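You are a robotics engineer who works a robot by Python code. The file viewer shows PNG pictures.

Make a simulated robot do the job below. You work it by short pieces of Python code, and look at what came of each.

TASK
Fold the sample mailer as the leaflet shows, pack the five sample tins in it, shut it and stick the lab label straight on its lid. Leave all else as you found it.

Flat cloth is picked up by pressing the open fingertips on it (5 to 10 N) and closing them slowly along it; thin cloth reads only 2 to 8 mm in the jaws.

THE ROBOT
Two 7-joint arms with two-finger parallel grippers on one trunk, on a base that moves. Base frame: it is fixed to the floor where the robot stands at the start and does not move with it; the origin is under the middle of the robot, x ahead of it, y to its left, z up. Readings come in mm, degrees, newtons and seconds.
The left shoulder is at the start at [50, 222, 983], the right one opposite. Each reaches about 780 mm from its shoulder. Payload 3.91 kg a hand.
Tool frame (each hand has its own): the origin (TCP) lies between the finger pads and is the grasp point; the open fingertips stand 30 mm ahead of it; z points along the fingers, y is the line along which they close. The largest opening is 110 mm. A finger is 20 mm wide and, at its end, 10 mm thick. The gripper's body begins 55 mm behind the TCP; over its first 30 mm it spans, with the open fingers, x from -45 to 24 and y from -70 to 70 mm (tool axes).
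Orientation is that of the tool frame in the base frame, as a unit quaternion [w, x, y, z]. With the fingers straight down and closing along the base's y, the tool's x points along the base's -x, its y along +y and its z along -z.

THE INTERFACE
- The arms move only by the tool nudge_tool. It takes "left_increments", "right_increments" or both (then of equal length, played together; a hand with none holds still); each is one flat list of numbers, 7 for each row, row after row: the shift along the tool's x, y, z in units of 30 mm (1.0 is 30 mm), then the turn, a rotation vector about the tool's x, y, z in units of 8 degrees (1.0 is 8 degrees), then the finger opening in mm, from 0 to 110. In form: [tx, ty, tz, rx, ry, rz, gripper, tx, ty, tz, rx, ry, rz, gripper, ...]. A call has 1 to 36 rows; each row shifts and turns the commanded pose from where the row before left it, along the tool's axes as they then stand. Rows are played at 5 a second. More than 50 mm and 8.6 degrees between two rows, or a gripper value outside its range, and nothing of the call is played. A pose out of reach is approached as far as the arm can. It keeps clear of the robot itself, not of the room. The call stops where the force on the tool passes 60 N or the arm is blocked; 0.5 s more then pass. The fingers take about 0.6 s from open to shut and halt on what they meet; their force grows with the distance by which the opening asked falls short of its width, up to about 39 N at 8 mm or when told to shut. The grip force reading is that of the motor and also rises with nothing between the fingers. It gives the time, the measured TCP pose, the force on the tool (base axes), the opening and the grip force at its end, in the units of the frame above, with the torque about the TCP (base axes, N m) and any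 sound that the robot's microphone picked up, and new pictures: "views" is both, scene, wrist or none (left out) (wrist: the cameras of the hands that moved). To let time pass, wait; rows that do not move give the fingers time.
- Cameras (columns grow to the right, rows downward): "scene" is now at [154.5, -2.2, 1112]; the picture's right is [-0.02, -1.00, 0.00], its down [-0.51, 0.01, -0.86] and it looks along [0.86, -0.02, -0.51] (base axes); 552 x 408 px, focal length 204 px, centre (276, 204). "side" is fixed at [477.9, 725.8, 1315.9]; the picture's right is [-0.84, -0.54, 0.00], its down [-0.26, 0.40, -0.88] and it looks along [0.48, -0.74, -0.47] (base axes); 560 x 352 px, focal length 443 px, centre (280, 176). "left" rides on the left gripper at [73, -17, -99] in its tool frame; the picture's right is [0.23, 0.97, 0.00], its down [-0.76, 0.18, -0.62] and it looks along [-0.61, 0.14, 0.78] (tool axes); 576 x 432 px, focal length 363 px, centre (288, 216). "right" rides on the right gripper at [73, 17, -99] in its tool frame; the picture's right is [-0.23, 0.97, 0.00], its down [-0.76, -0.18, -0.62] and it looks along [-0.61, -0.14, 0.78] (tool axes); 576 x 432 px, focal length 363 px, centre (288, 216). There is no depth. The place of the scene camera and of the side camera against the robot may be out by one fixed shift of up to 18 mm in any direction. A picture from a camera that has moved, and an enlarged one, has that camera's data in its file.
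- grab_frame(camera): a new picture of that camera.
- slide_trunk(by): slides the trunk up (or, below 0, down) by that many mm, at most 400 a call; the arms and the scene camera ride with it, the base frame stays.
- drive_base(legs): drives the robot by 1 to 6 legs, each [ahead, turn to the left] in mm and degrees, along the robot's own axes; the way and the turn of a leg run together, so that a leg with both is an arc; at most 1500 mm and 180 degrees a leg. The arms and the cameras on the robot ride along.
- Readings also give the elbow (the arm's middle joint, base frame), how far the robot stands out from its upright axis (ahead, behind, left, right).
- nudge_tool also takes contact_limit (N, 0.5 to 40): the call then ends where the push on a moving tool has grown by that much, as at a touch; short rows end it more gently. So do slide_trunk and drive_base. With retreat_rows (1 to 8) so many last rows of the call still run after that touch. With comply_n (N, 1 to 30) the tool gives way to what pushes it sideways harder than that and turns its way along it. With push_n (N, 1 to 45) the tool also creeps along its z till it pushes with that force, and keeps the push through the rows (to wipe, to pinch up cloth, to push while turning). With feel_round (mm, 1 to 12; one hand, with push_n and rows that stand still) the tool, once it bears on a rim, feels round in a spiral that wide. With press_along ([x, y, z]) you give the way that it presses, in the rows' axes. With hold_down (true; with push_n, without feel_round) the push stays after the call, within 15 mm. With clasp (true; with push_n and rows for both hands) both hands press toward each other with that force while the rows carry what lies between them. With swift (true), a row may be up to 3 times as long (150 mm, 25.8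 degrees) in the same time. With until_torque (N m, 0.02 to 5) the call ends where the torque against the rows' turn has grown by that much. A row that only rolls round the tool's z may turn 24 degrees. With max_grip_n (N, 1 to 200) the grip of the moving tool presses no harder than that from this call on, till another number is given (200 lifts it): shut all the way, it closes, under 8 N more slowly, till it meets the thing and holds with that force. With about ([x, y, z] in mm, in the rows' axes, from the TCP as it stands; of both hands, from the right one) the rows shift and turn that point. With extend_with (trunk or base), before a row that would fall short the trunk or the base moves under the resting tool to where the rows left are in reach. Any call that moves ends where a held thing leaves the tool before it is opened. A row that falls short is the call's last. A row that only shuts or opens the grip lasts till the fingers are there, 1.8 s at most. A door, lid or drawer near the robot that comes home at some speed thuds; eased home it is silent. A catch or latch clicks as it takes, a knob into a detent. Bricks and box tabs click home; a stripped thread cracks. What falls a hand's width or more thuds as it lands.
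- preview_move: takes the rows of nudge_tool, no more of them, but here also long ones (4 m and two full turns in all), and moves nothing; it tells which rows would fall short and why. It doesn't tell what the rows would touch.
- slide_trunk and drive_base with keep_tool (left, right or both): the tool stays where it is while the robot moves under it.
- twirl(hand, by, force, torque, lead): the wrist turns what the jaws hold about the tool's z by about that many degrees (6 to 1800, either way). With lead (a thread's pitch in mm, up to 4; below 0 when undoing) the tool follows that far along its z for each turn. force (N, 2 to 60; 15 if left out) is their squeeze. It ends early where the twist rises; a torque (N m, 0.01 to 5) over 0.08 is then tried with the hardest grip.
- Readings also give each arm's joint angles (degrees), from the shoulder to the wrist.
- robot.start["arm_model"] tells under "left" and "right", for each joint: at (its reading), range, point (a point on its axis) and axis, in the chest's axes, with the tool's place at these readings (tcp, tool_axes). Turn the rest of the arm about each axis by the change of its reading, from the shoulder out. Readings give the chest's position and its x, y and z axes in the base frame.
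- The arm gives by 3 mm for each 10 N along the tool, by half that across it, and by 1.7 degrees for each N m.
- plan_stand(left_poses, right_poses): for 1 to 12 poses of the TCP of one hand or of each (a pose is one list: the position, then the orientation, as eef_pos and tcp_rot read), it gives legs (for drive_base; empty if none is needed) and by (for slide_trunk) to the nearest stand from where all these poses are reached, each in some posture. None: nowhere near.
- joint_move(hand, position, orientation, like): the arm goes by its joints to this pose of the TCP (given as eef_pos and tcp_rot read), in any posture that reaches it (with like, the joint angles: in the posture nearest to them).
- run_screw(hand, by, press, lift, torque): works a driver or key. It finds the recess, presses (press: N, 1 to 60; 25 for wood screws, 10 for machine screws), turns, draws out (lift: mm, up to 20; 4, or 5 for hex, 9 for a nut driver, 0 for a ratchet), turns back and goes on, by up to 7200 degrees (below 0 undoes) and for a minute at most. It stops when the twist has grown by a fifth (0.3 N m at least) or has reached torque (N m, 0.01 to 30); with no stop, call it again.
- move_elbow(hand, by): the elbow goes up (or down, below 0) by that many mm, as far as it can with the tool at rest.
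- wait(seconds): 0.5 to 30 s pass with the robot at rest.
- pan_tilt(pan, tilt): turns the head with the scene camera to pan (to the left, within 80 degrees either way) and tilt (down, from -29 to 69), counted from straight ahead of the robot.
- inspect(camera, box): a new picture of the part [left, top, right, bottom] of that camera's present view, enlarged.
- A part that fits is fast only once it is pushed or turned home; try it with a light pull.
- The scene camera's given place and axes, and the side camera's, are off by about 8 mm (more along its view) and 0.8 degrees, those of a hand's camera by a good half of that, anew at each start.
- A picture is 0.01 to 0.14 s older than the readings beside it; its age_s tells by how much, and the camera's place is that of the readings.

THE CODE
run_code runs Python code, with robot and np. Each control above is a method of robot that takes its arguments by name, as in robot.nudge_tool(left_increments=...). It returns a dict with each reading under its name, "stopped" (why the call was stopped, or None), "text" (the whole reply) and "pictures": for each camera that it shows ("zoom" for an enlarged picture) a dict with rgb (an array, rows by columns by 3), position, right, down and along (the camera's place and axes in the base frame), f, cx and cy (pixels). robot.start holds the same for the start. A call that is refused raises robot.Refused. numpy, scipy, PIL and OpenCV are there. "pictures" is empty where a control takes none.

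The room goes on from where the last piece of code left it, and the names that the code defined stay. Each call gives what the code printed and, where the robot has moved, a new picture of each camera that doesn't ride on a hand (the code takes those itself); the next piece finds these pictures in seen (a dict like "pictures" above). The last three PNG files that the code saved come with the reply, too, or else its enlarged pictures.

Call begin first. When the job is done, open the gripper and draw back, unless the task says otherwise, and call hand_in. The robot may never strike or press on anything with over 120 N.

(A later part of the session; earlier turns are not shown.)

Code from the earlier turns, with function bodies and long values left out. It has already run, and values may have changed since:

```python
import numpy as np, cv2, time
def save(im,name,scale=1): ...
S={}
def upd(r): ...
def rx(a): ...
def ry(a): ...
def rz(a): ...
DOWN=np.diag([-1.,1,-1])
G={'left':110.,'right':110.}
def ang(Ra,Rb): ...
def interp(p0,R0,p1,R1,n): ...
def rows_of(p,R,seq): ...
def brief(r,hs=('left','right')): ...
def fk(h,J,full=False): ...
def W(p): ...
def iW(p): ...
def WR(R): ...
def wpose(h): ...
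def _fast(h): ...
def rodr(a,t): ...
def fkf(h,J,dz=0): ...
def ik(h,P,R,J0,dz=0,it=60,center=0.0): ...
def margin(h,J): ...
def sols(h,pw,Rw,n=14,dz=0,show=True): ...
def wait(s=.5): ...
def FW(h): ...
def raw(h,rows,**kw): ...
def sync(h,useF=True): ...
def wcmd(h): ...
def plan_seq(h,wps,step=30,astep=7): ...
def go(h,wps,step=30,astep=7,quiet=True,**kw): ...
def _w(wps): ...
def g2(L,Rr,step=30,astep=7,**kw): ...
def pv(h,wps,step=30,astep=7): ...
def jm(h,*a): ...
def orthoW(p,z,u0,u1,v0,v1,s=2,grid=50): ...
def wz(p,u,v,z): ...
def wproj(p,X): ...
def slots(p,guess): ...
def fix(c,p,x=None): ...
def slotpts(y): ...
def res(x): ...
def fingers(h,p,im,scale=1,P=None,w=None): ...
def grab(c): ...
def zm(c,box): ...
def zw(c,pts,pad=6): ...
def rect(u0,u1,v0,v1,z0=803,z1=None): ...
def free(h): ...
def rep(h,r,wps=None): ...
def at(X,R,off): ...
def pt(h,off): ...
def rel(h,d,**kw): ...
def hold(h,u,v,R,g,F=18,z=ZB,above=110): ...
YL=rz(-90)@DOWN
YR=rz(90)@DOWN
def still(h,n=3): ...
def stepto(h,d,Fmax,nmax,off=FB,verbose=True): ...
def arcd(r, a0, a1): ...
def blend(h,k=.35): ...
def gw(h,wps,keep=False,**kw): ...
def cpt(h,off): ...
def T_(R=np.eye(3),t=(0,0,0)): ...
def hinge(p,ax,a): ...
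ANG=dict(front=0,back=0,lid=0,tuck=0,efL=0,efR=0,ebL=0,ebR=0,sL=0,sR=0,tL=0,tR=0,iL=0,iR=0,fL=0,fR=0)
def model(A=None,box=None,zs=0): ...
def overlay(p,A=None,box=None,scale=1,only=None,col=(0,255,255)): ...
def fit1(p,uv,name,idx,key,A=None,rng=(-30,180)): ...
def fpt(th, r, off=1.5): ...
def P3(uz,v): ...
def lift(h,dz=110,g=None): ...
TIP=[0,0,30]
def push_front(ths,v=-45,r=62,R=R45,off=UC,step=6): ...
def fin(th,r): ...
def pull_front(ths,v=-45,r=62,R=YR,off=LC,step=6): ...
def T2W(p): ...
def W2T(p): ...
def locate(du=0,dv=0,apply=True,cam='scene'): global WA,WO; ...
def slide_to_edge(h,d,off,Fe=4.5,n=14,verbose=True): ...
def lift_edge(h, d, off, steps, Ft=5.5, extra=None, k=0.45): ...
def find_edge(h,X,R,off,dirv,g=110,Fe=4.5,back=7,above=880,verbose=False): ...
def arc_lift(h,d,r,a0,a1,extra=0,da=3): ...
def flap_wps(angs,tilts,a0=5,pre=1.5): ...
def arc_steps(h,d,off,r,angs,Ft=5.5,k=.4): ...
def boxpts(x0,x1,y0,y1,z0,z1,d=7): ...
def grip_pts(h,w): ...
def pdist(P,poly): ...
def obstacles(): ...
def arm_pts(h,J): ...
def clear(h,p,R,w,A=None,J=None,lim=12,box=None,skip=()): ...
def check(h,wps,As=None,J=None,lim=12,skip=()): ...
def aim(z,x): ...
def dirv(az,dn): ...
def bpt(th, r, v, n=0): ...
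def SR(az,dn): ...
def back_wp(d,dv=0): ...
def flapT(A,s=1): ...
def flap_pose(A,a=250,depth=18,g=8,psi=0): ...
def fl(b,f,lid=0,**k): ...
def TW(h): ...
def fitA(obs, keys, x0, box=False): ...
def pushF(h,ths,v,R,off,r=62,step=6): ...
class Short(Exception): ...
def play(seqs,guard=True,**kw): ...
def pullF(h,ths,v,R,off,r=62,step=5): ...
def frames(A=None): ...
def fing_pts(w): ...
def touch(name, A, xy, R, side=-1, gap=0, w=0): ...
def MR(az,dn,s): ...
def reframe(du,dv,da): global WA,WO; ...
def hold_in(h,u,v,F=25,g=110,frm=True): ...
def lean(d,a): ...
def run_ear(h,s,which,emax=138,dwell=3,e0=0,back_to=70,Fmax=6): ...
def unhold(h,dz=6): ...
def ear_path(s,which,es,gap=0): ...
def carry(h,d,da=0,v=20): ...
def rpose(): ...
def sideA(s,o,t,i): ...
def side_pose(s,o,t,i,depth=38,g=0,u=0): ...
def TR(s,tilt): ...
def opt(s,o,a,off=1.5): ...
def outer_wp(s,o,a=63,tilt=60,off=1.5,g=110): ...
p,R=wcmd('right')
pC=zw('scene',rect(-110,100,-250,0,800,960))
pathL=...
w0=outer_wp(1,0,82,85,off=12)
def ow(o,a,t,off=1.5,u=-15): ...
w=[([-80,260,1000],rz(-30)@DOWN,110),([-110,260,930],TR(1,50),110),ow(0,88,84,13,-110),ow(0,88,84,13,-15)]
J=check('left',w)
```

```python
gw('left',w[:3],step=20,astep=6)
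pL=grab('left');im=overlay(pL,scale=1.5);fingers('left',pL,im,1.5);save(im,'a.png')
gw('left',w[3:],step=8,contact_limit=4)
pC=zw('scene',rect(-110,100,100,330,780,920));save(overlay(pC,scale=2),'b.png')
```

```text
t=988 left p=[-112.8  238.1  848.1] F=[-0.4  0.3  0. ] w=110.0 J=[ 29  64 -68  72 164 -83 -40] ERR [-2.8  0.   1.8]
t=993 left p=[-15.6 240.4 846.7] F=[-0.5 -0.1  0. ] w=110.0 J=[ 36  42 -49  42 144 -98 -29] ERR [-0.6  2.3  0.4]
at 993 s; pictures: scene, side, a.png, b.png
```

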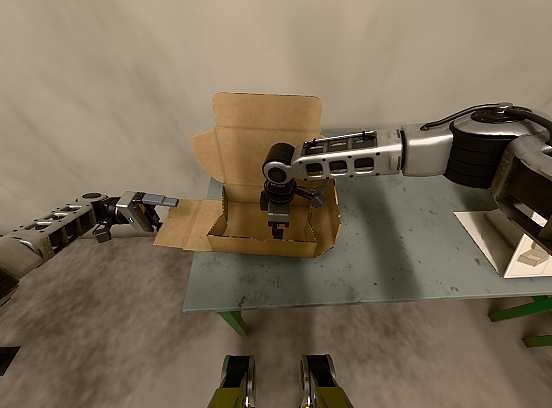

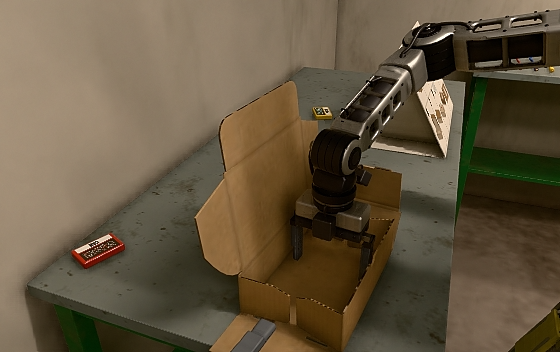

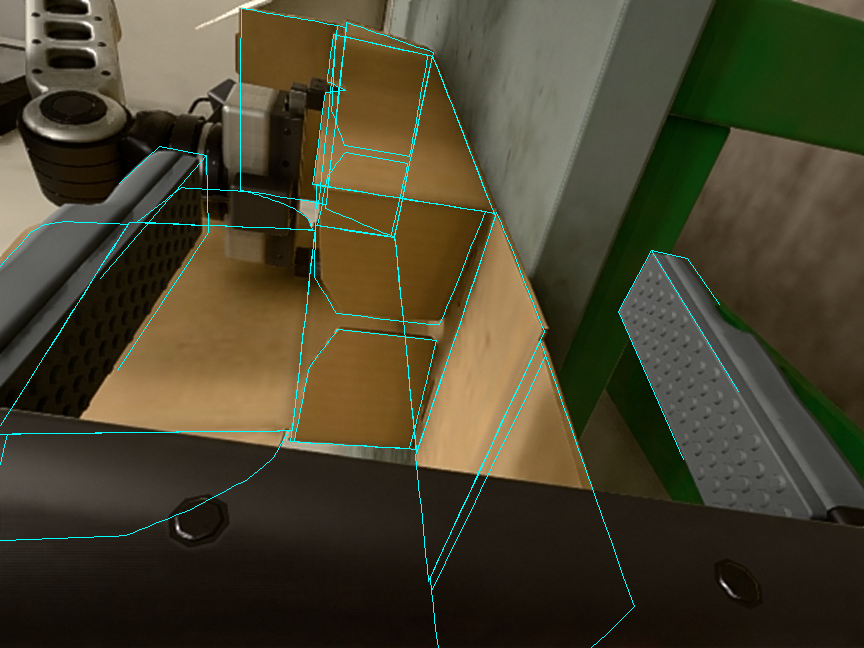

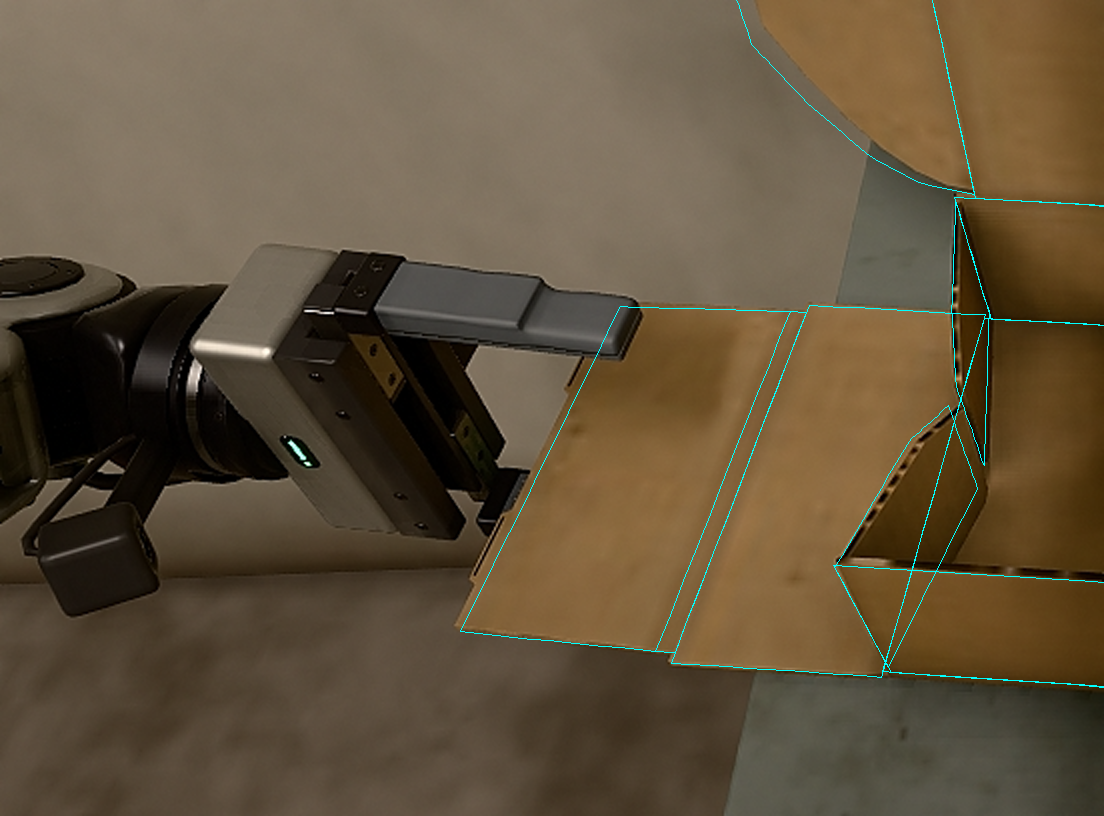

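```python
for seg in([(0,82,84,8),(0,80,84,1.5),(8,80,83),(15,79,80),(23,78,76),(30,76,72)],[(38,73,68),(45,70,65),(53,67,62),(60,65,60)],[(68,63,60),(75,63,60),(82,63,60)],[(87,63,60),(90,63,60)]):
    gw('left',[ow(*x) for x in seg],step=7,astep=4,keep=True)
    if np.linalg.norm(FW('left'))>9: break
wait(3);print(FW('left'))
pC=zw('scene',rect(-110,100,0,250,800,960));save(overlay(pC,sideA(1,90,3,3),scale=2),'a.png')
```

```text
t=996 left p=[-14.8 204.1 899.6] F=[-1.4  2.5 -0.9] w=110.0 J=[ 35  54 -48  73 138 -79 -12]
t=998 left p=[-13.8 158.7 919.1] F=[0.5 1.5 0.1] w=110.0 J=[ 40  57 -52  89 125 -68   4]
t=999 left p=[-13.5 136.  924.9] F=[0.6 1.9 0.4] w=109.9 J=[ 40  56 -53  92 123 -66   8] ERR [ 1.5  1.2 -1.4]
t=1000 left p=[-14.5 127.7 927.2] F=[-0.7  2.3 -1.8] w=110.0 J=[ 41  55 -53  93 123 -65  10]
[-0.2  0.9 -0.2]
at 1003 s; pictures: scene, side, a.png
```

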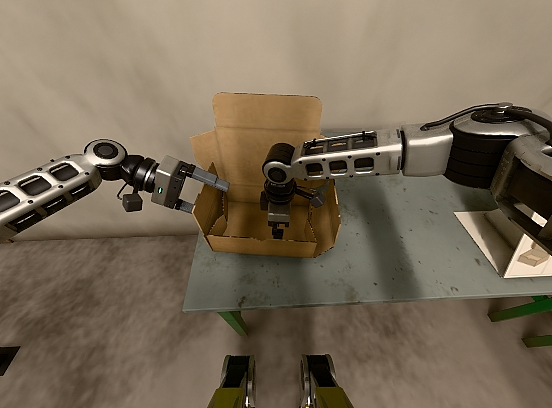

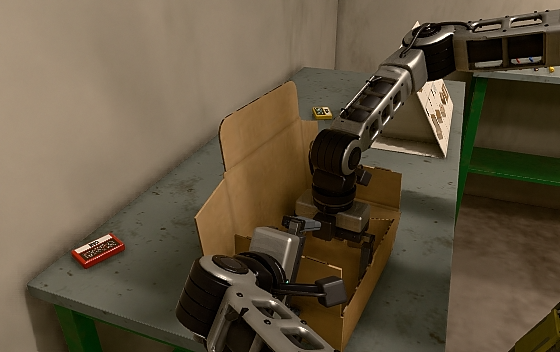

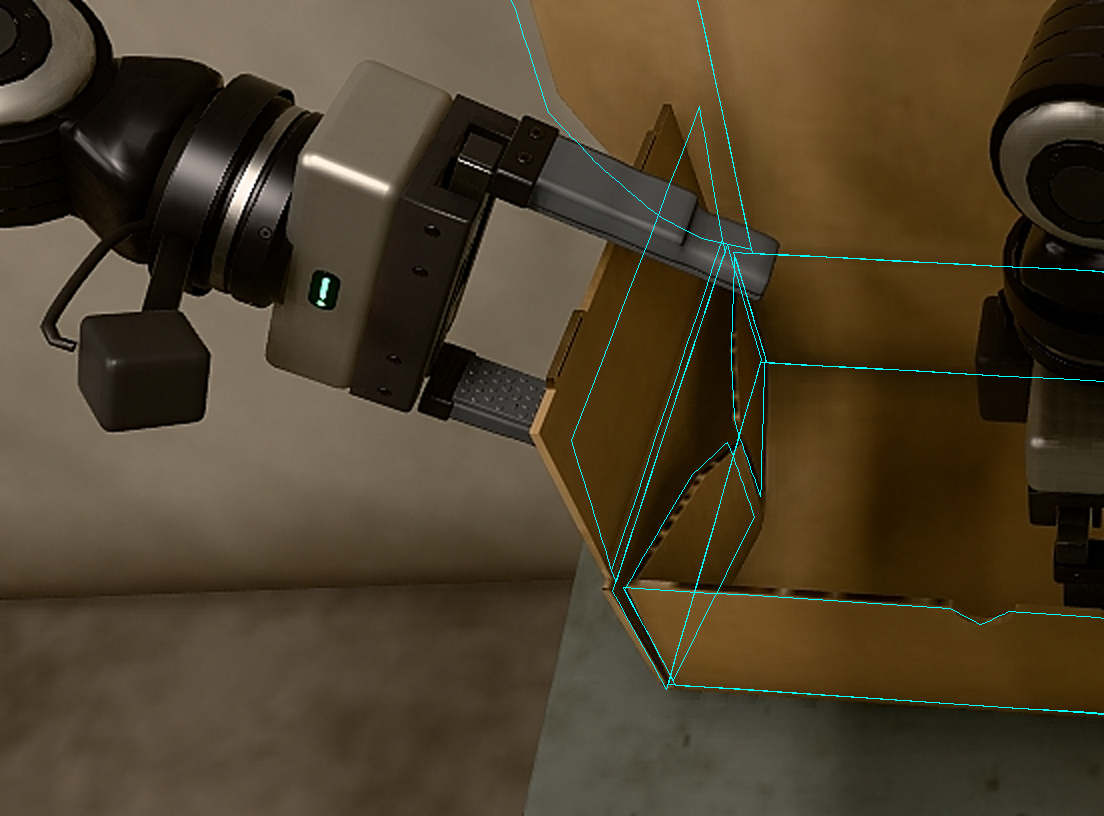

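```python
def split(roll):
    t=min(90,roll*.56);return t,roll-t
def ipt(s,o,roll,b,off=1.5):
    T=frames(sideA(s,o,*split(roll)))['i'+('L' if s>0 else 'R')];return T[:3,:3]@[0,s*(209+b),-off]+T[:3,3]
def upper_wp(s,o,roll,b=50,tilt=60,g=95,off=1.5,u=0):
    R=TR(s,tilt);return (at(ipt(s,o,roll,b,off)+[u,0,0],R,[0,-s*g/2,30]),R,g)
def ab_wp(s,roll,a=26,b=50,o=90,offA=1.8,u=0):
    A=opt(s,o,a,offA);B=ipt(s,o,roll,b);d=A-B;g=np.linalg.norm(d)
    tilt=np.degrees(np.arctan2(-d[2],s*d[1]));R=TR(s,tilt)
    return (at((A+B)/2+[u,0,0],R,TIP),R,g)
ANG.update(sL=61,tL=0,iL=0)
pre=[(61,0),(70,5),(78,12),(85,20),(89,32),(90,45),(90,60)]
w0=upper_wp(1,61,0,off=14)
J=check('left',[w0]+[upper_wp(1,*x) for x in pre],[{}]+[sideA(1,o,*split(r_)) for o,r_ in pre])
rs=[60,80,100,120,140,160,180]
J=check('left',[ab_wp(1,r_) for r_ in rs],[sideA(1,90,*split(r_)) for r_ in rs],J)
print([(round(ab_wp(1,r_)[2],1),round(ang(ab_wp(1,r_)[1],DOWN))) for r_ in rs])
```

```text
0 [  0. 252. 885.] J [ 35  52 -38  66 121 -87  -9]  ['fing-iL 5']
1 [  0. 242. 891.] J [ 32  50 -33  69 117 -88  -5]  ['fing-iL -1']
2 [  0. 218. 901.] J [ 31  49 -31  75 116 -86   0]  ['fing-iL -0']
3 [  0. 194. 907.] J [ 30  48 -30  79 114 -84   4]  ['fing-iL -1']
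4 [  0. 170. 907.] J [ 29  46 -31  83 112 -81   7]  ['fing-iL -1']
5 [  0. 151. 902.] J [ 29  44 -31  84 110 -79   8]  ['fing-iL 0']
6 [  0. 138. 894.] J [ 28  43 -32  84 108 -78   9]  ['fing-sL 9', 'fing-iL -0']
7 [  0. 129. 883.] J [ 28  41 -32  84 107 -77   8]  ['fing-sL -0', 'fing-iL 0']
0 [  0. 130. 884.] J [ 28  41 -32  84 107 -77   9]  ['fing-sL 0', 'fing-iL -0']
1 [  0. 123. 880.] J [ 32  44 -39  89  99 -74  17]  ['fing-sL 0', 'fing-iL -0']
2 [  0. 118. 874.] J [ 39  46 -49  93  92 -73  25]  ['fing-sL 0', 'fing-iL -0', 'wrist-fL 11']
3 [  0. 116. 868.] J [ 47  46 -59  96  85 -73  34]  ['fing-sL 0', 'fing-iL -0', 'wrist-fL 11']
4 [  0. 116. 863.] J [ 55  45 -69  98  79 -75  43]  ['fing-sL 0', 'fing-iL -0', 'wrist-fL 12']
5 [  0. 118. 859.] J [ 63  42 -80  98  74 -79  51]  ['fing-efL 3', 'fing-ebL 3', 'fing-sL 0', 'fing-tL 7', 'fing-iL 0']
6 [  0. 123. 858.] J [ 68  39 -87  98  72 -82  55]  ['fing-efL -1', 'fing-ebL -1', 'fing-sL 0', 'fing-tL 0', 'fing-iL -0']
[(np.float64(95.2), 60), (np.float64(85.7), 49), (np.float64(73.8), 39), (np.float64(59.8), 29), (np.float64(44.2), 19), (np.float64(27.5), 7), (np.float64(10.3), 0)]
at 1003 s; pictures: none, as the robot has not moved
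```

```python
gw('left',[ow(o,63,60) for o in(80,70,60,52)],step=8,keep=True,quiet=True)
U=-10;R60=TR(1,60)
gw('left',[([U,250,955],R60,110),([U,290,950],R60,95),([U,290,885],R60,95)])
pC=zw('scene',rect(-110,100,0,280,800,960));save(overlay(pC,scale=2),'a.png')
gw('left',[upper_wp(1,61,0,off=14,u=U)],step=10,quiet=True)
for seg in(pre[:4],pre[4:]):
    gw('left',[upper_wp(1,*x,u=U) for x in seg],step=6,keep=True)
    if np.linalg.norm(FW('left'))>9: break
else:
    gw('left',[ab_wp(1,r_,u=U) for r_ in(60,68,76,83,90)],step=6,astep=5,keep=True)
pC=zw('scene',rect(-110,100,0,250,800,960));save(overlay(pC,sideA(1,90,*split(90)),scale=2),'b.png')
save(grab('left')['rgb'],'c.png',1.5)
```

```text
t=1007 left p=[-12.7 290.  883.8] F=[ 0.1 -0.8  0.2] w=94.9 J=[ 39  57 -48  62 129 -88 -16] ERR [-2.7 -0.  -1.2]
t=1012 left p=[ -8.7 170.8 905.5] F=[0.1 0.9 0.4] w=94.9 J=[ 39  56 -51  85 126 -71   2]
t=1015 left p=[ -8.5 130.7 883.7] F=[1.3 1.3 2.4] w=95.2 J=[ 38  51 -55  86 123 -65   3] ERR [1.5 1.3 0.2]
t=1016 left p=[ -9.  121.8 877. ] F=[-0.1  0.9  2.4] w=80.4 J=[ 46  52 -62  94 106 -63  20]
at 1016 s; pictures: scene, side, a.png, b.png, c.png
```

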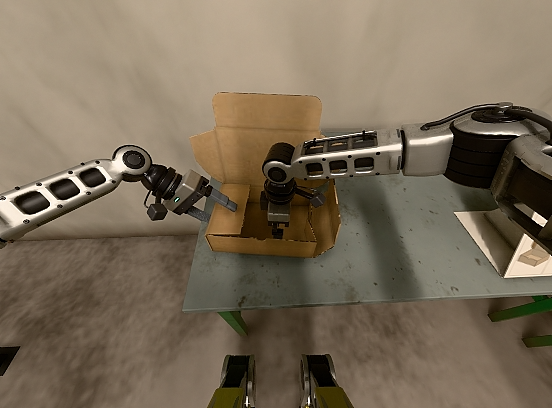

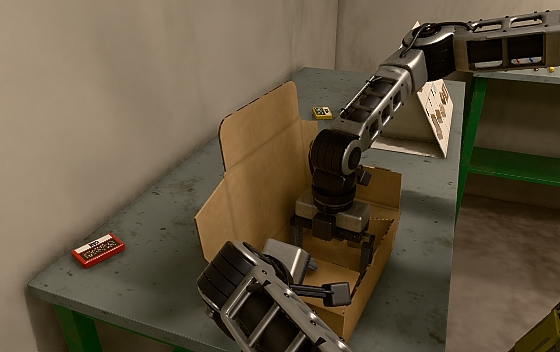

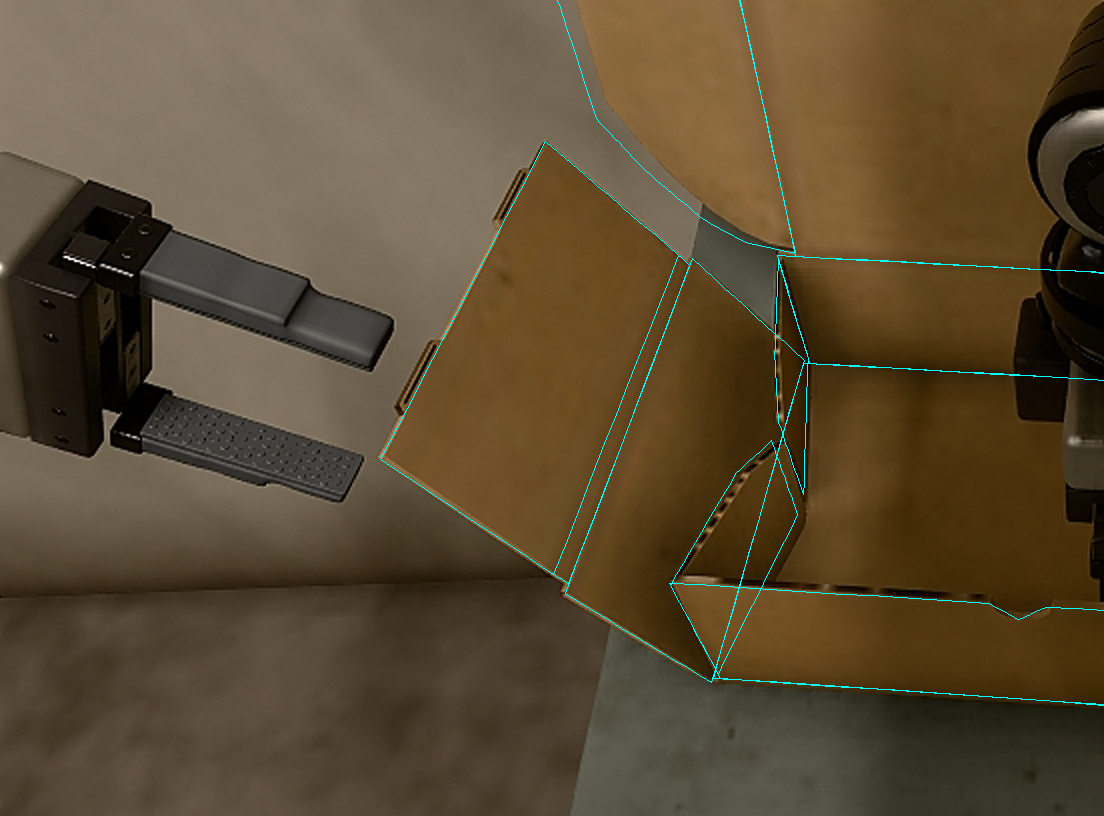

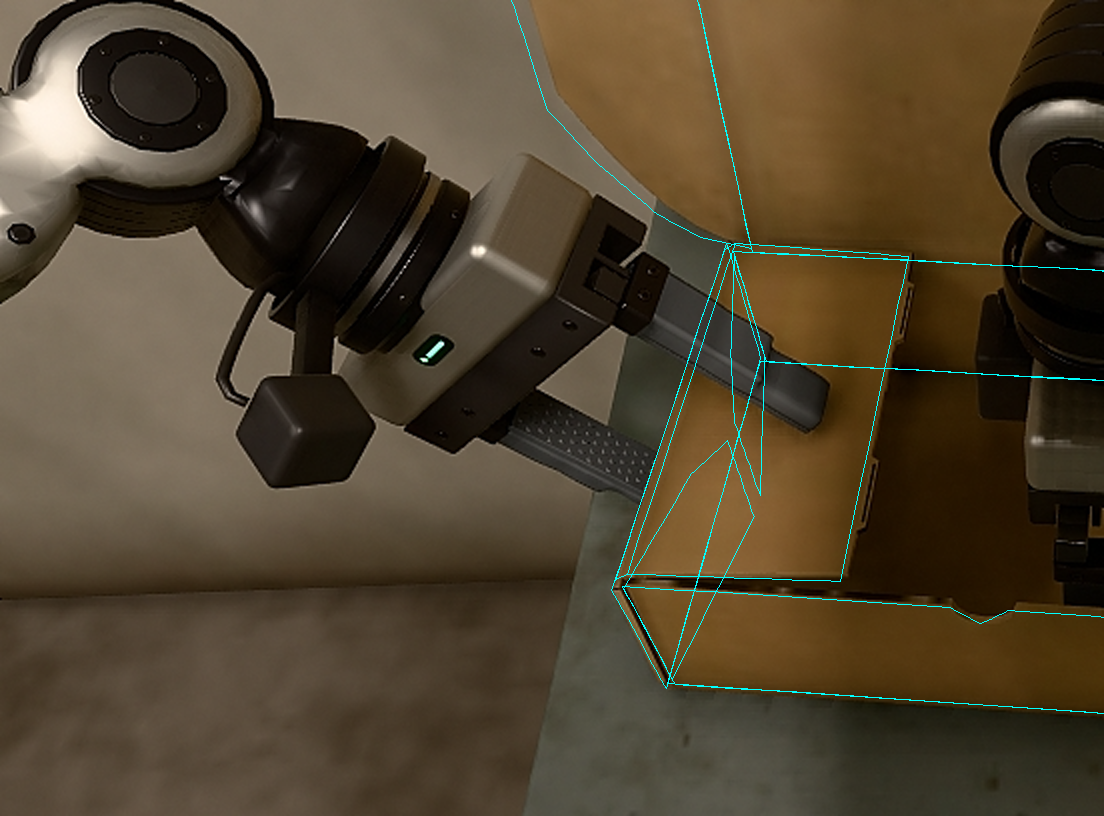

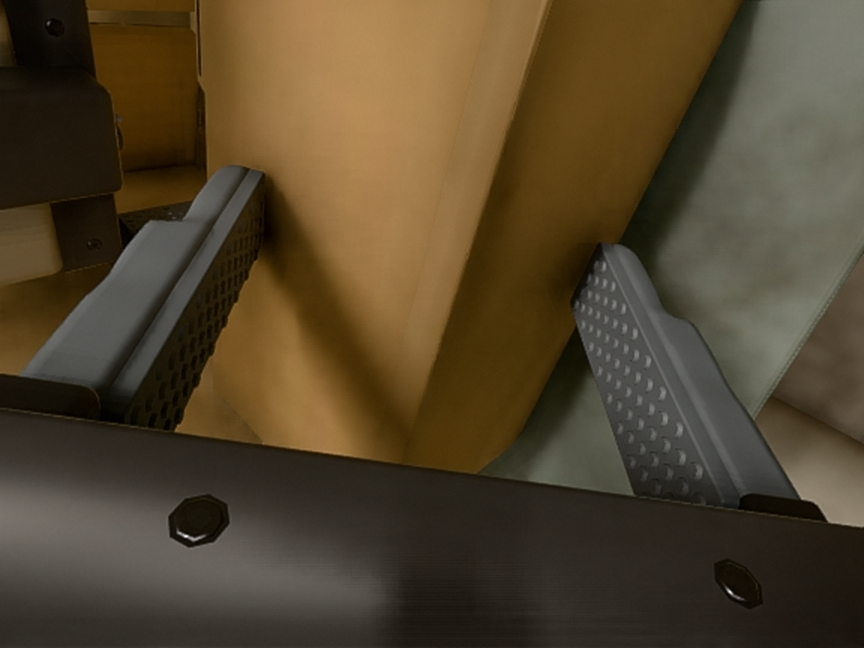

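```python
def roll_seg(h,s,rs,Fmax=8,**k):
    r=gw(h,[ab_wp(s,r_,u=U,**k) for r_ in rs],step=4,astep=4,keep=True,quiet=True);F=still(h)
    print(rs[-1],F,'w %.1f/%.1f g %.1f'%(S[h+'_width'],G[h],S[h+'_grip_force']),[l for l in r['text'].split('\n') if 'sound' in l or 'click' in l])
    return np.linalg.norm(F)<Fmax
for rs in([96,102],[108,114],[120,126,132],[138,144,150]):
    if not roll_seg('left',1,rs): break
pC=zw('scene',rect(-110,100,0,250,800,960));save(overlay(pC,sideA(1,90,*split(rs[-1])),scale=2),'b.png')
save(grab('left')['rgb'],'c.png',1.5)
```

```text
102 [0.2 0.5 2. ] w 72.7/72.5 g 0.9 []
114 [-0.1  0.1  2.9] w 64.0/64.2 g 1.0 []
132 [0.  0.  1.7] w 51.2/50.6 g 0.1 []
150 [ 0.4 -1.2  3.1] w 36.8/36.0 g 1.1 []
at 1023 s; pictures: scene, side, b.png, c.png
```

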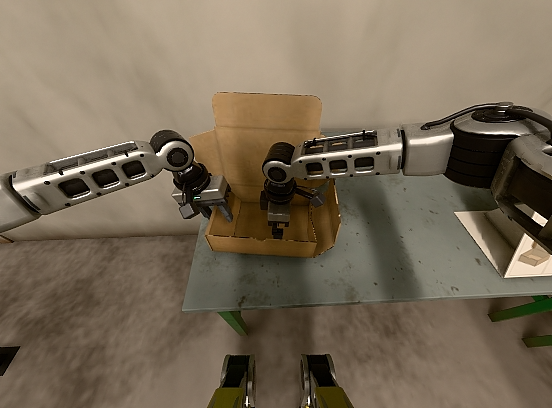

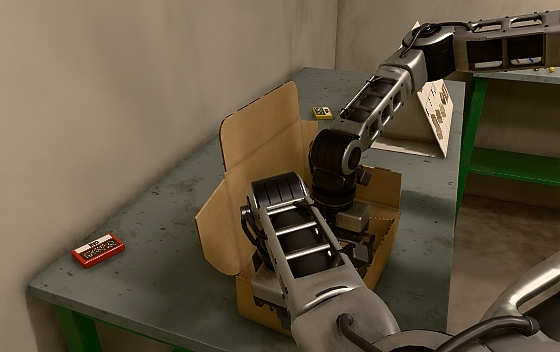

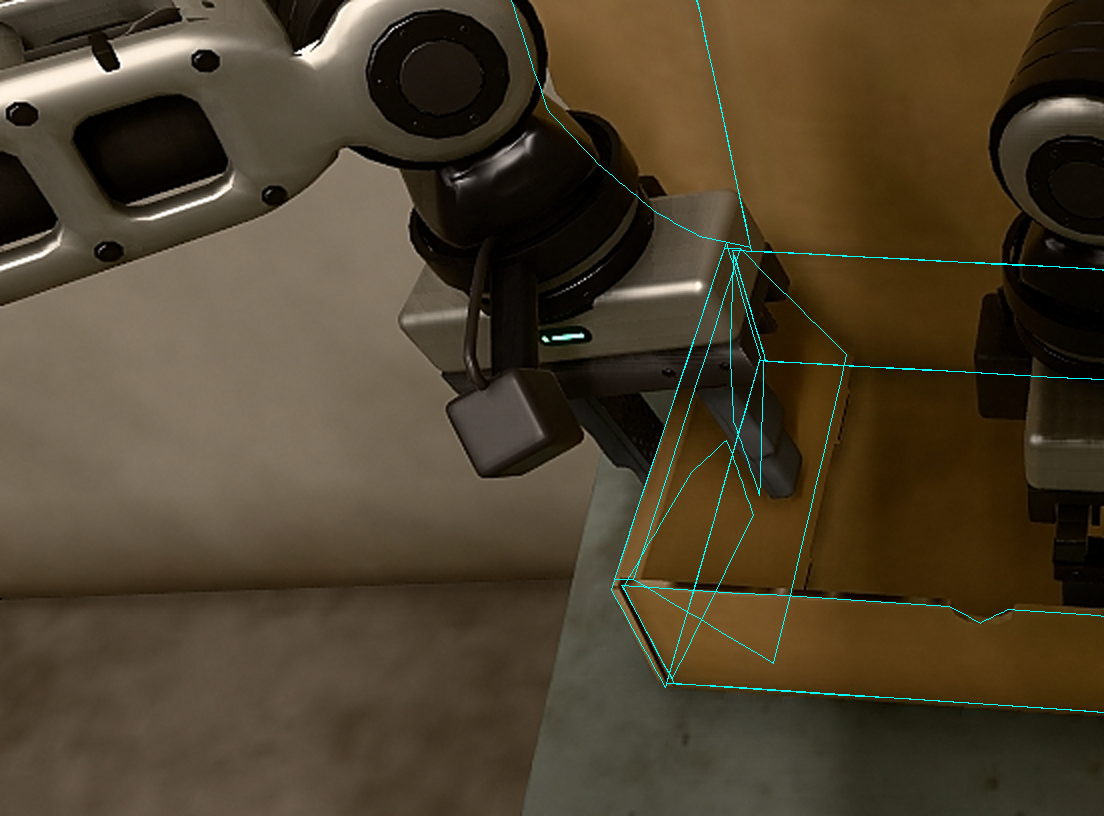

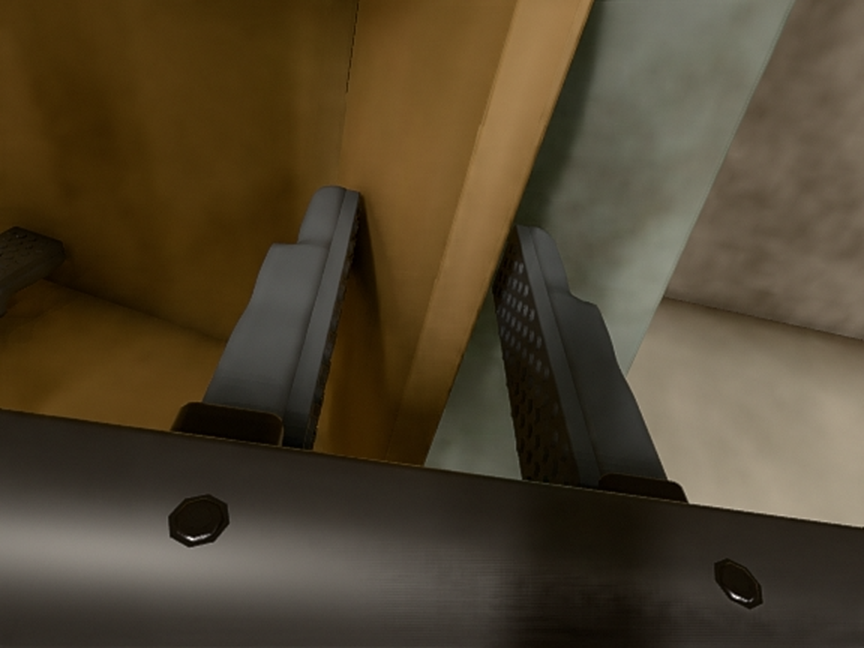

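```python
def extra(r): return [l for l in r['text'].split('\n') if not any(l.startswith(k) for k in('t:','left_','right_','trunk travel','robot x','stands out','chest','head pan','left joints allow','right joints allow'))]
_upd=upd
SOUNDS=[]
def upd(r):
    for l in r.get('text','').split('\n'):
        if any(k in l.lower() for k in('sound','click','thud','crack','heard','microphone')): print('   >>',l);SOUNDS.append((r.get('t'),l))
    return _upd(r)
for rs in([155,160],[165],[170],[175],[180]):
    if not roll_seg('left',1,rs,Fmax=12): break
save(grab('left')['rgb'],'c.png',1.5)
```

```text
160 [-1.5 -2.1  1.8] w 27.7/27.5 g 0.5 []
165 [ 0.7 -3.7  4.9] w 24.1/23.3 g 5.5 []
170 [-0.6 -4.2  6.6] w 22.5/19.0 g 16.1 []
175 [-2.5 -7.2  6. ] w 21.9/14.7 g 36.6 []
180 [ -1.3 -10.3   9.1] w 21.7/10.3 g 35.9 []
at 1030 s; pictures: scene, side, c.png
```

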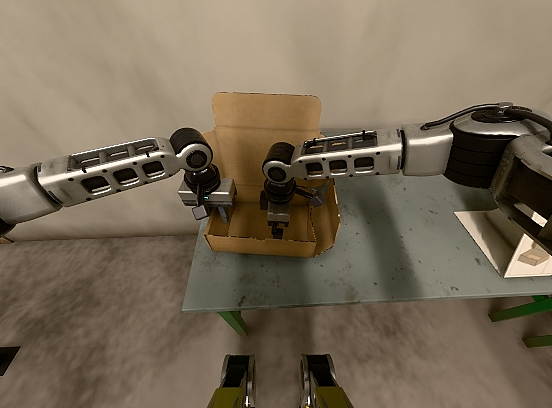

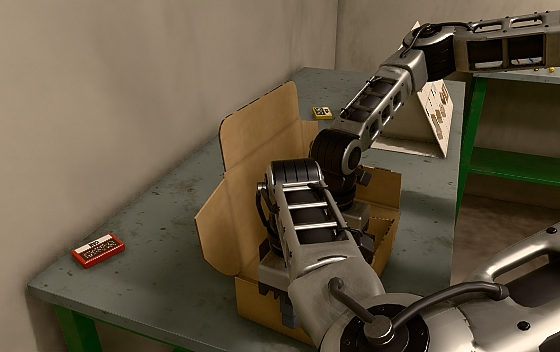

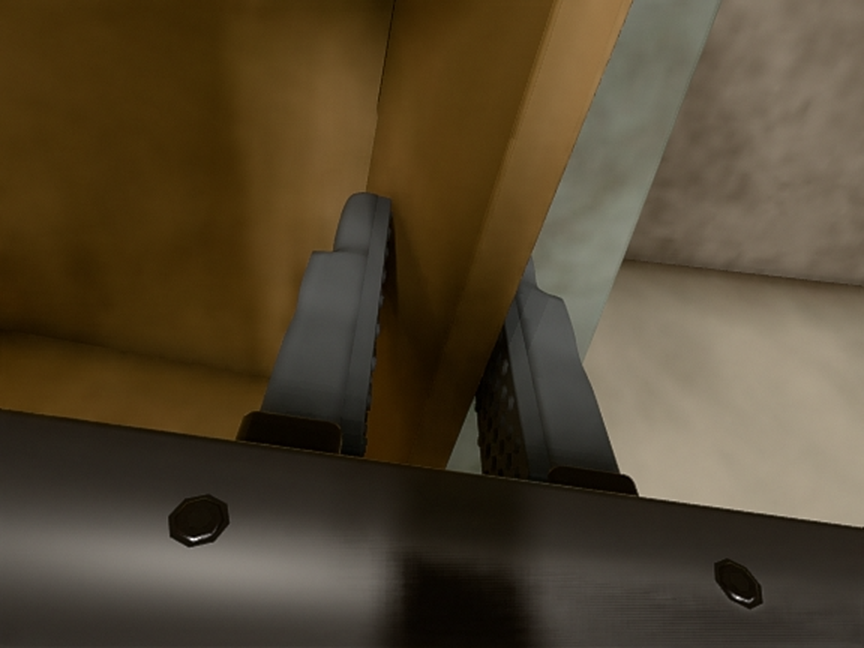

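```python
a=grab('right');b=zm('right',[150,200,430,340])
save(np.vstack([cv2.resize(a['rgb'],None,fx=2,fy=2)[:700],cv2.resize(b['rgb'],(1152,int(b['rgb'].shape[0]*1152/b['rgb'].shape[1])))]),'a.png')
pC=zw('scene',rect(-90,90,70,150,800,880));save(overlay(pC,sideA(1,86,90,80),scale=2),'b.png')
pS=zw('side',rect(-90,90,70,150,800,880));save(overlay(pS,sideA(1,86,90,80),scale=2),'c.png')
print(wpose('left')[0],wcmd('left')[0],FW('right'))
roll_seg('left',1,[172,166])
```

```text
[ -7.7 117.6 860.5] [-10.  122.6 857.5] [-0.8 -1.3 22.8]
166 [-0.4 -2.3  0.3] w 23.2/22.4 g 3.5 []
at 1031 s; pictures: scene, side, a.png, b.png, c.png
```

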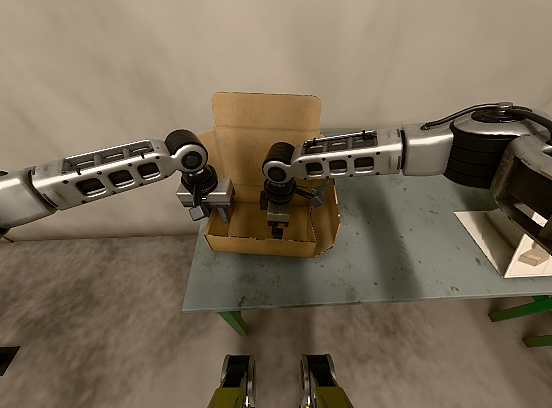

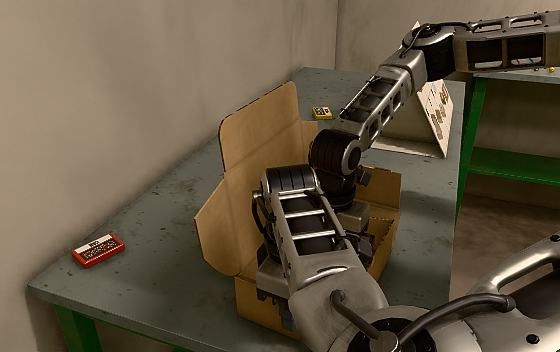

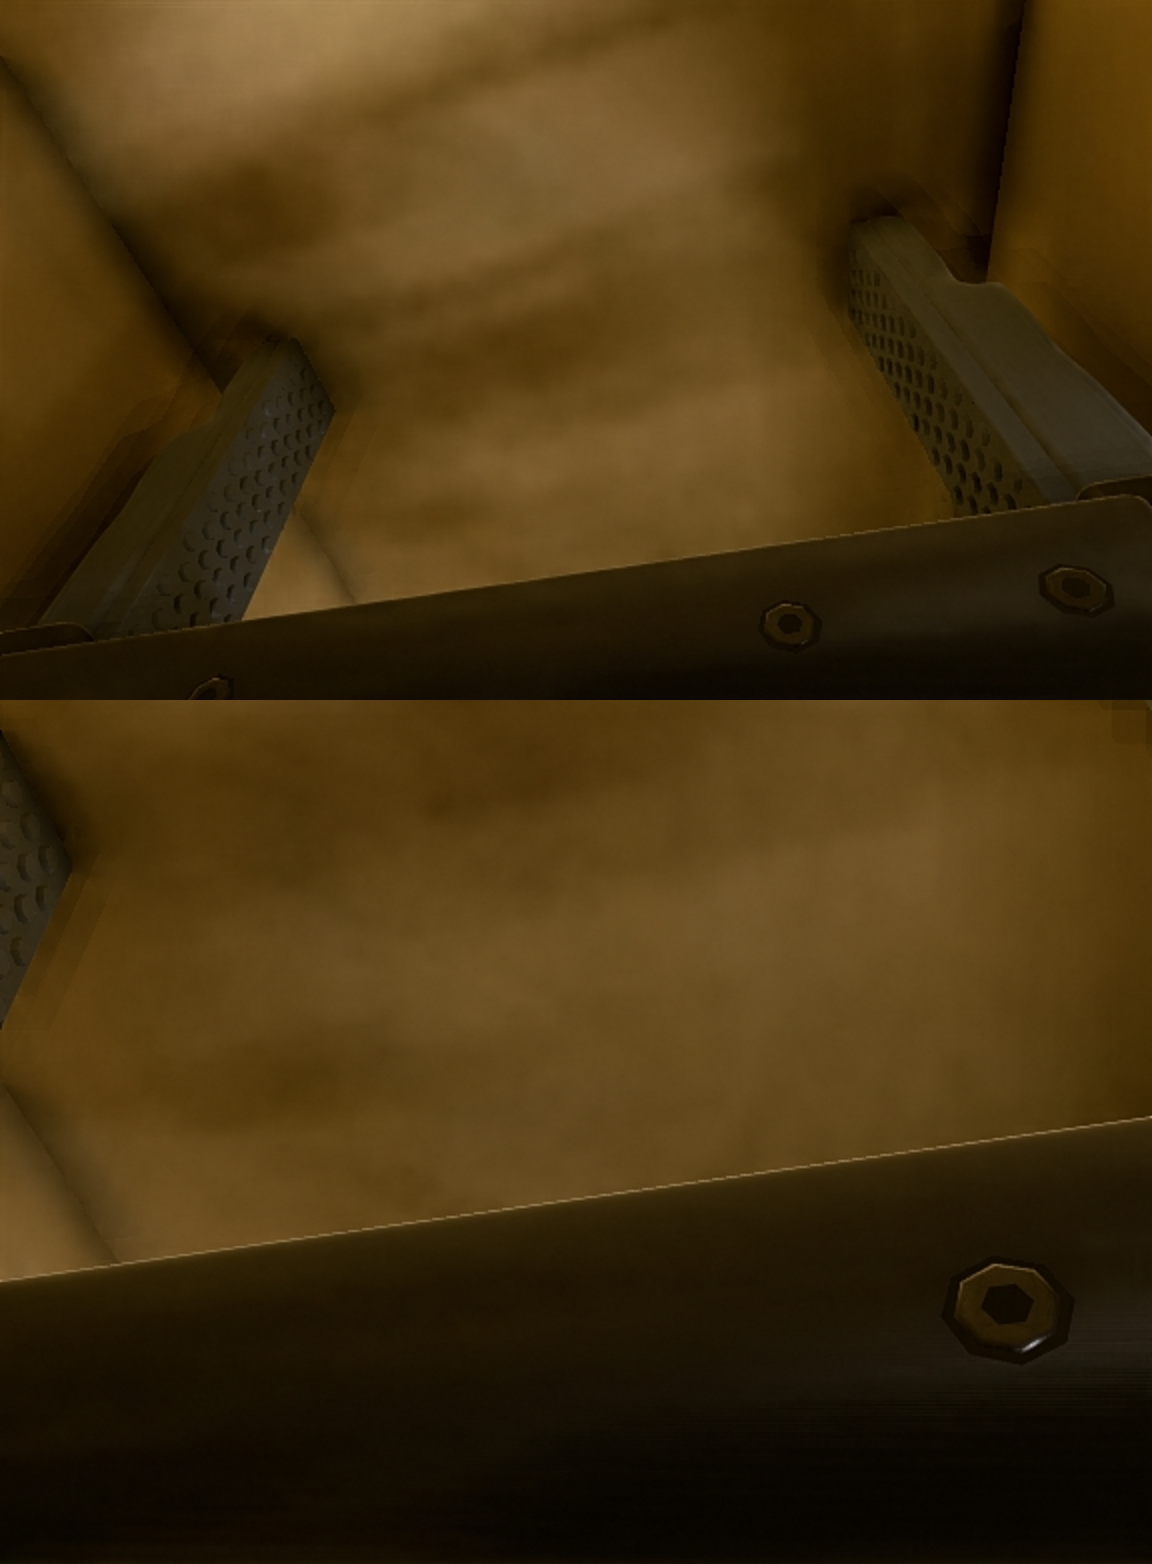

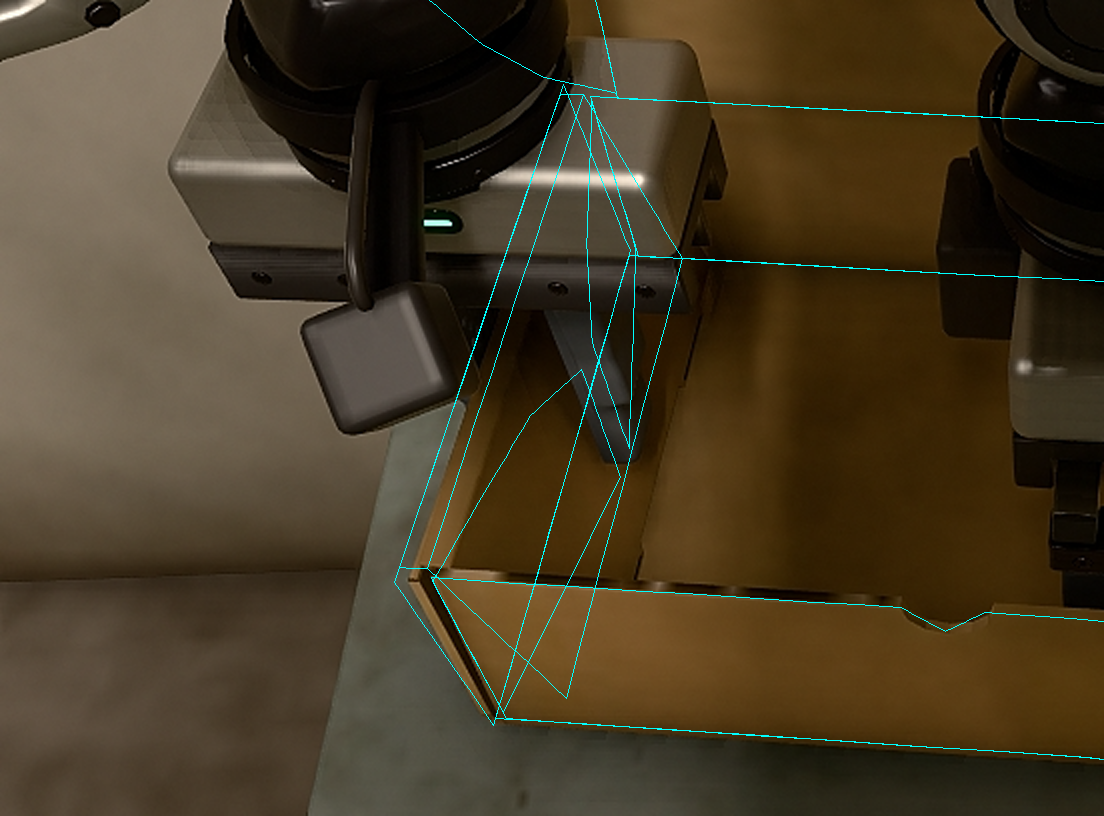

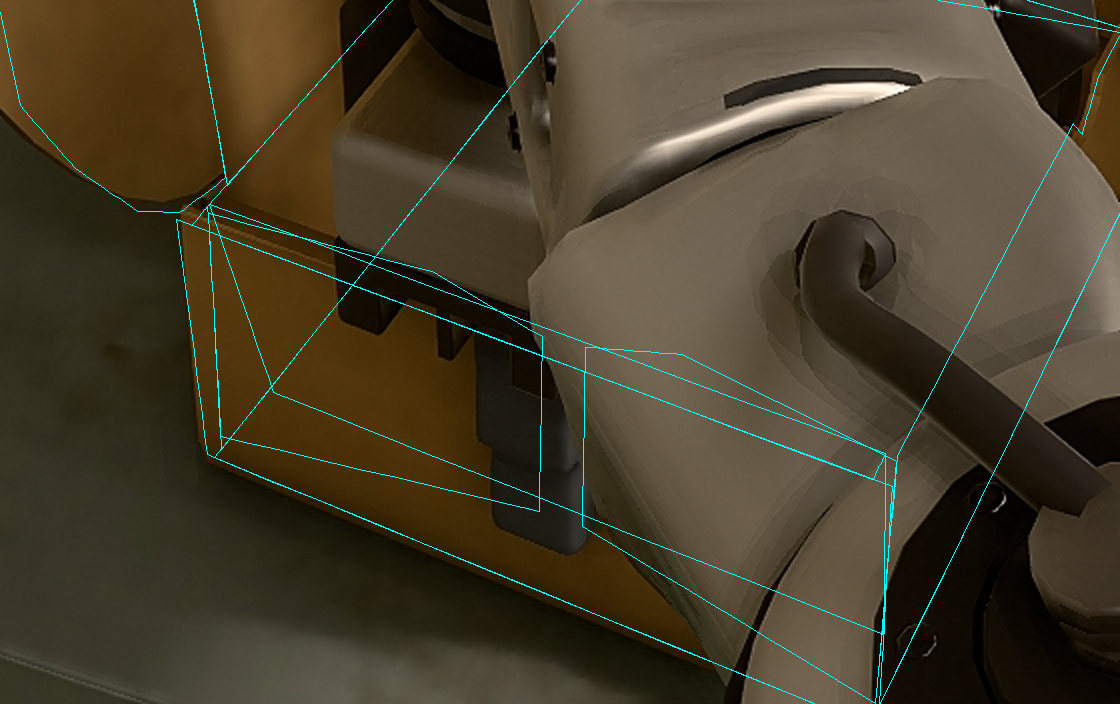

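```python
def inner_wp(s,v,z,g=50,tau=-3,u=None):
    R=TR(s,tau);return (at([U if u is None else u,s*v,z],R,[0,-s*g/2,30]),R,g)
roll_seg('left',1,[162,158])
IN=lambda h,s:pt(h,[0,-s*S[h+'_width']/2,30])
B=ipt(1,90,158,50);print(B,IN('left',1))
gw('left',[inner_wp(1,B[1]-.5,B[2],g=g,tau=t) for g,t in((33,6),(37,3),(41,0),(45,-2),(50,-3))],keep=True,step=3)
gw('left',[inner_wp(1,95,826),inner_wp(1,95,821)],keep=True,step=3);print(still('left'),IN('left',1))
for v,z in[(99,819.5),(102,819),(104,819),(106,819.5),(108,820),(110,820.6),(112,821.2),(114,821.6)]:
    gw('left',[inner_wp(1,v,z)],keep=True,step=2,quiet=True);F=still('left');print(v,z,F,IN('left',1))
    if -F[1]>14: break
pC=zw('scene',rect(-90,90,70,150,800,880));save(overlay(pC,sideA(1,90,90,85),scale=2),'b.png')
```

```text
158 [-0.4 -1.5  0.8] w 29.5/29.2 g 0.2 []
[  0.   98.9 831.9] [ -9.1  98.6 831.3]
t=1034 left p=[ -9.4 121.9 862.6] F=[-0.8 -0.6  0.5] w=50.5 J=[ 64  38 -82 100  68 -88  57]
t=1036 left p=[ -9.4 119.1 851.6] F=[-0.2 -0.1  0.6] w=50.3 J=[ 64  38 -82  99  67 -87  57]
[-0.9  0.1  0. ] [ -9.5  95.5 820.2]
99 819.5 [-0.1 -0.6 -0.4] [ -9.   99.7 819.2]
102 819 [-0.8 -2.   1.4] [ -8.4 101.1 819.6]
104 819 [ 0.1 -4.3  1.5] [ -8.2 102.1 819.3]
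106 819.5 [ 0.2 -7.4 -1.1] [ -8.3 102.5 819.3]
108 820 [ 1.4 -8.2  0.4] [ -9.6 102.3 818.9]
110 820.6 [-0.9 -8.3 -0.9] [ -8.7 104.5 820.7]
112 821.2 [  0.7 -10.1  -1.1] [ -8.7 106.3 821.3]
114 821.6 [ -0.1 -11.2   0.6] [ -8.6 107.2 821.7]
at 1047 s; pictures: scene, side, b.png
```

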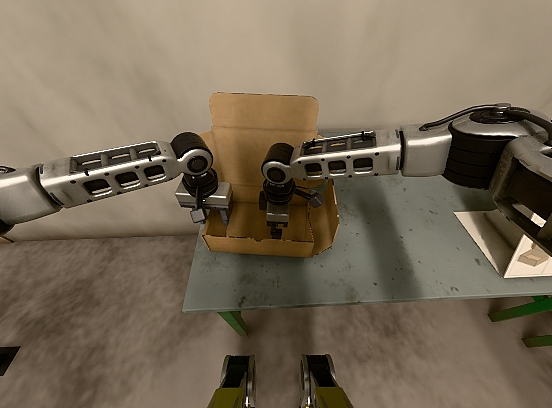

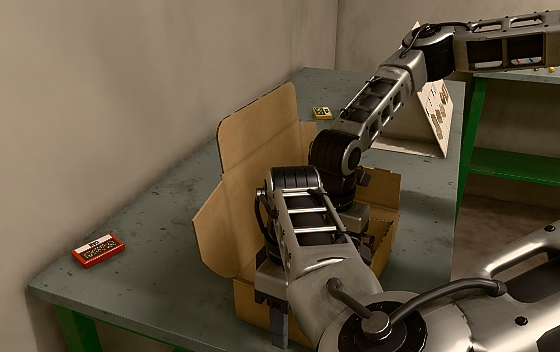

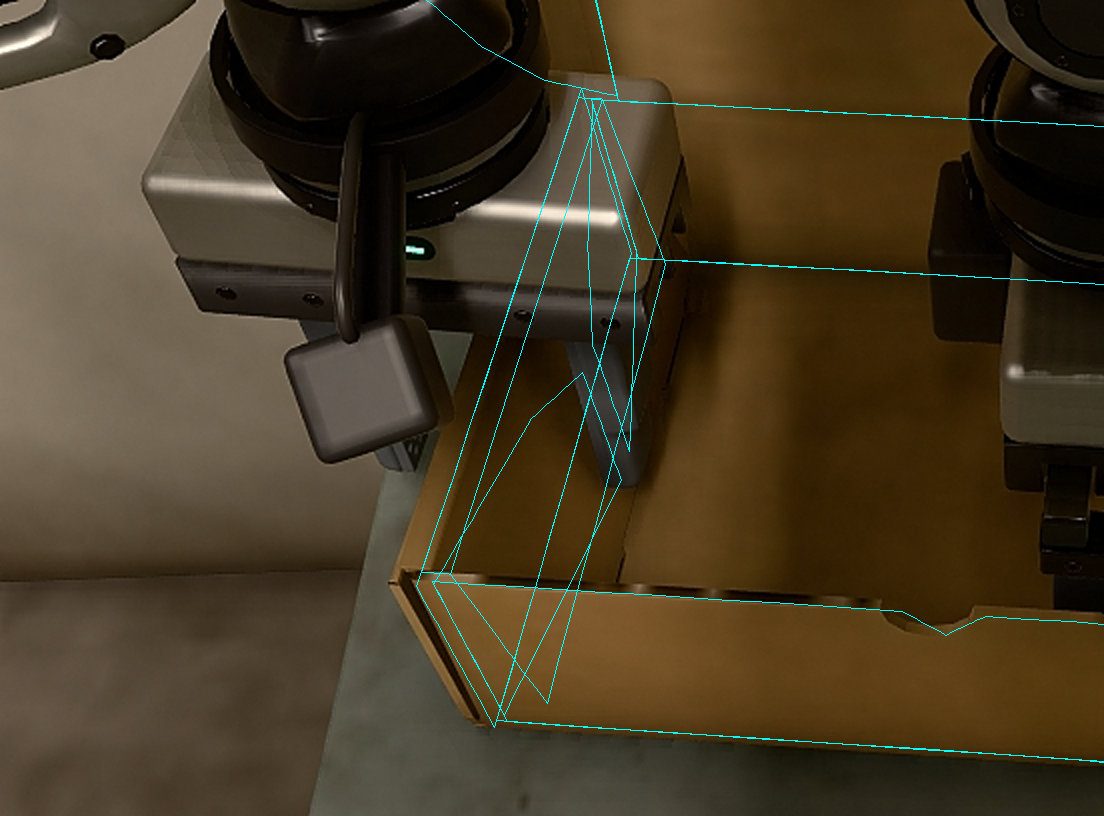

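```python
def shot(): return zw('scene',rect(-90,90,80,150,800,880))
for v,z in[(114,823),(114,824.5),(114.5,826),(115,827.5)]:
    gw('left',[inner_wp(1,v,z)],keep=True,step=2,quiet=True);F=still('left');print(v,z,F,IN('left',1),FW('right'),wpose('right')[0])
    if F[2]<-6 or -F[1]<5: break
save(overlay(shot(),sideA(1,90,90,85),box=[0,5,0],scale=2),'b.png')
```

```text
114 823 [ -0.5 -11.4  -0.7] [-10.4 107.4 822.1] [-0.3  2.2 21.6] [ -0.3 -32.8 832.3]
114 824.5 [ -0.  -10.6  -1.4] [ -8.3 108.9 822.3] [-0.4  2.3 21.6] [ -0.3 -32.7 832.3]
114.5 826 [  0.4 -10.5  -3.8] [ -9.  109.3 824.5] [-0.6  3.7 21.2] [  0.5 -33.5 832.9]
115 827.5 [ 0.1 -8.8 -2.8] [ -9.  112.1 825.5] [ 0.5  3.3 21.4] [  0.5 -33.4 832.9]
at 1052 s; pictures: scene, side, b.png
```

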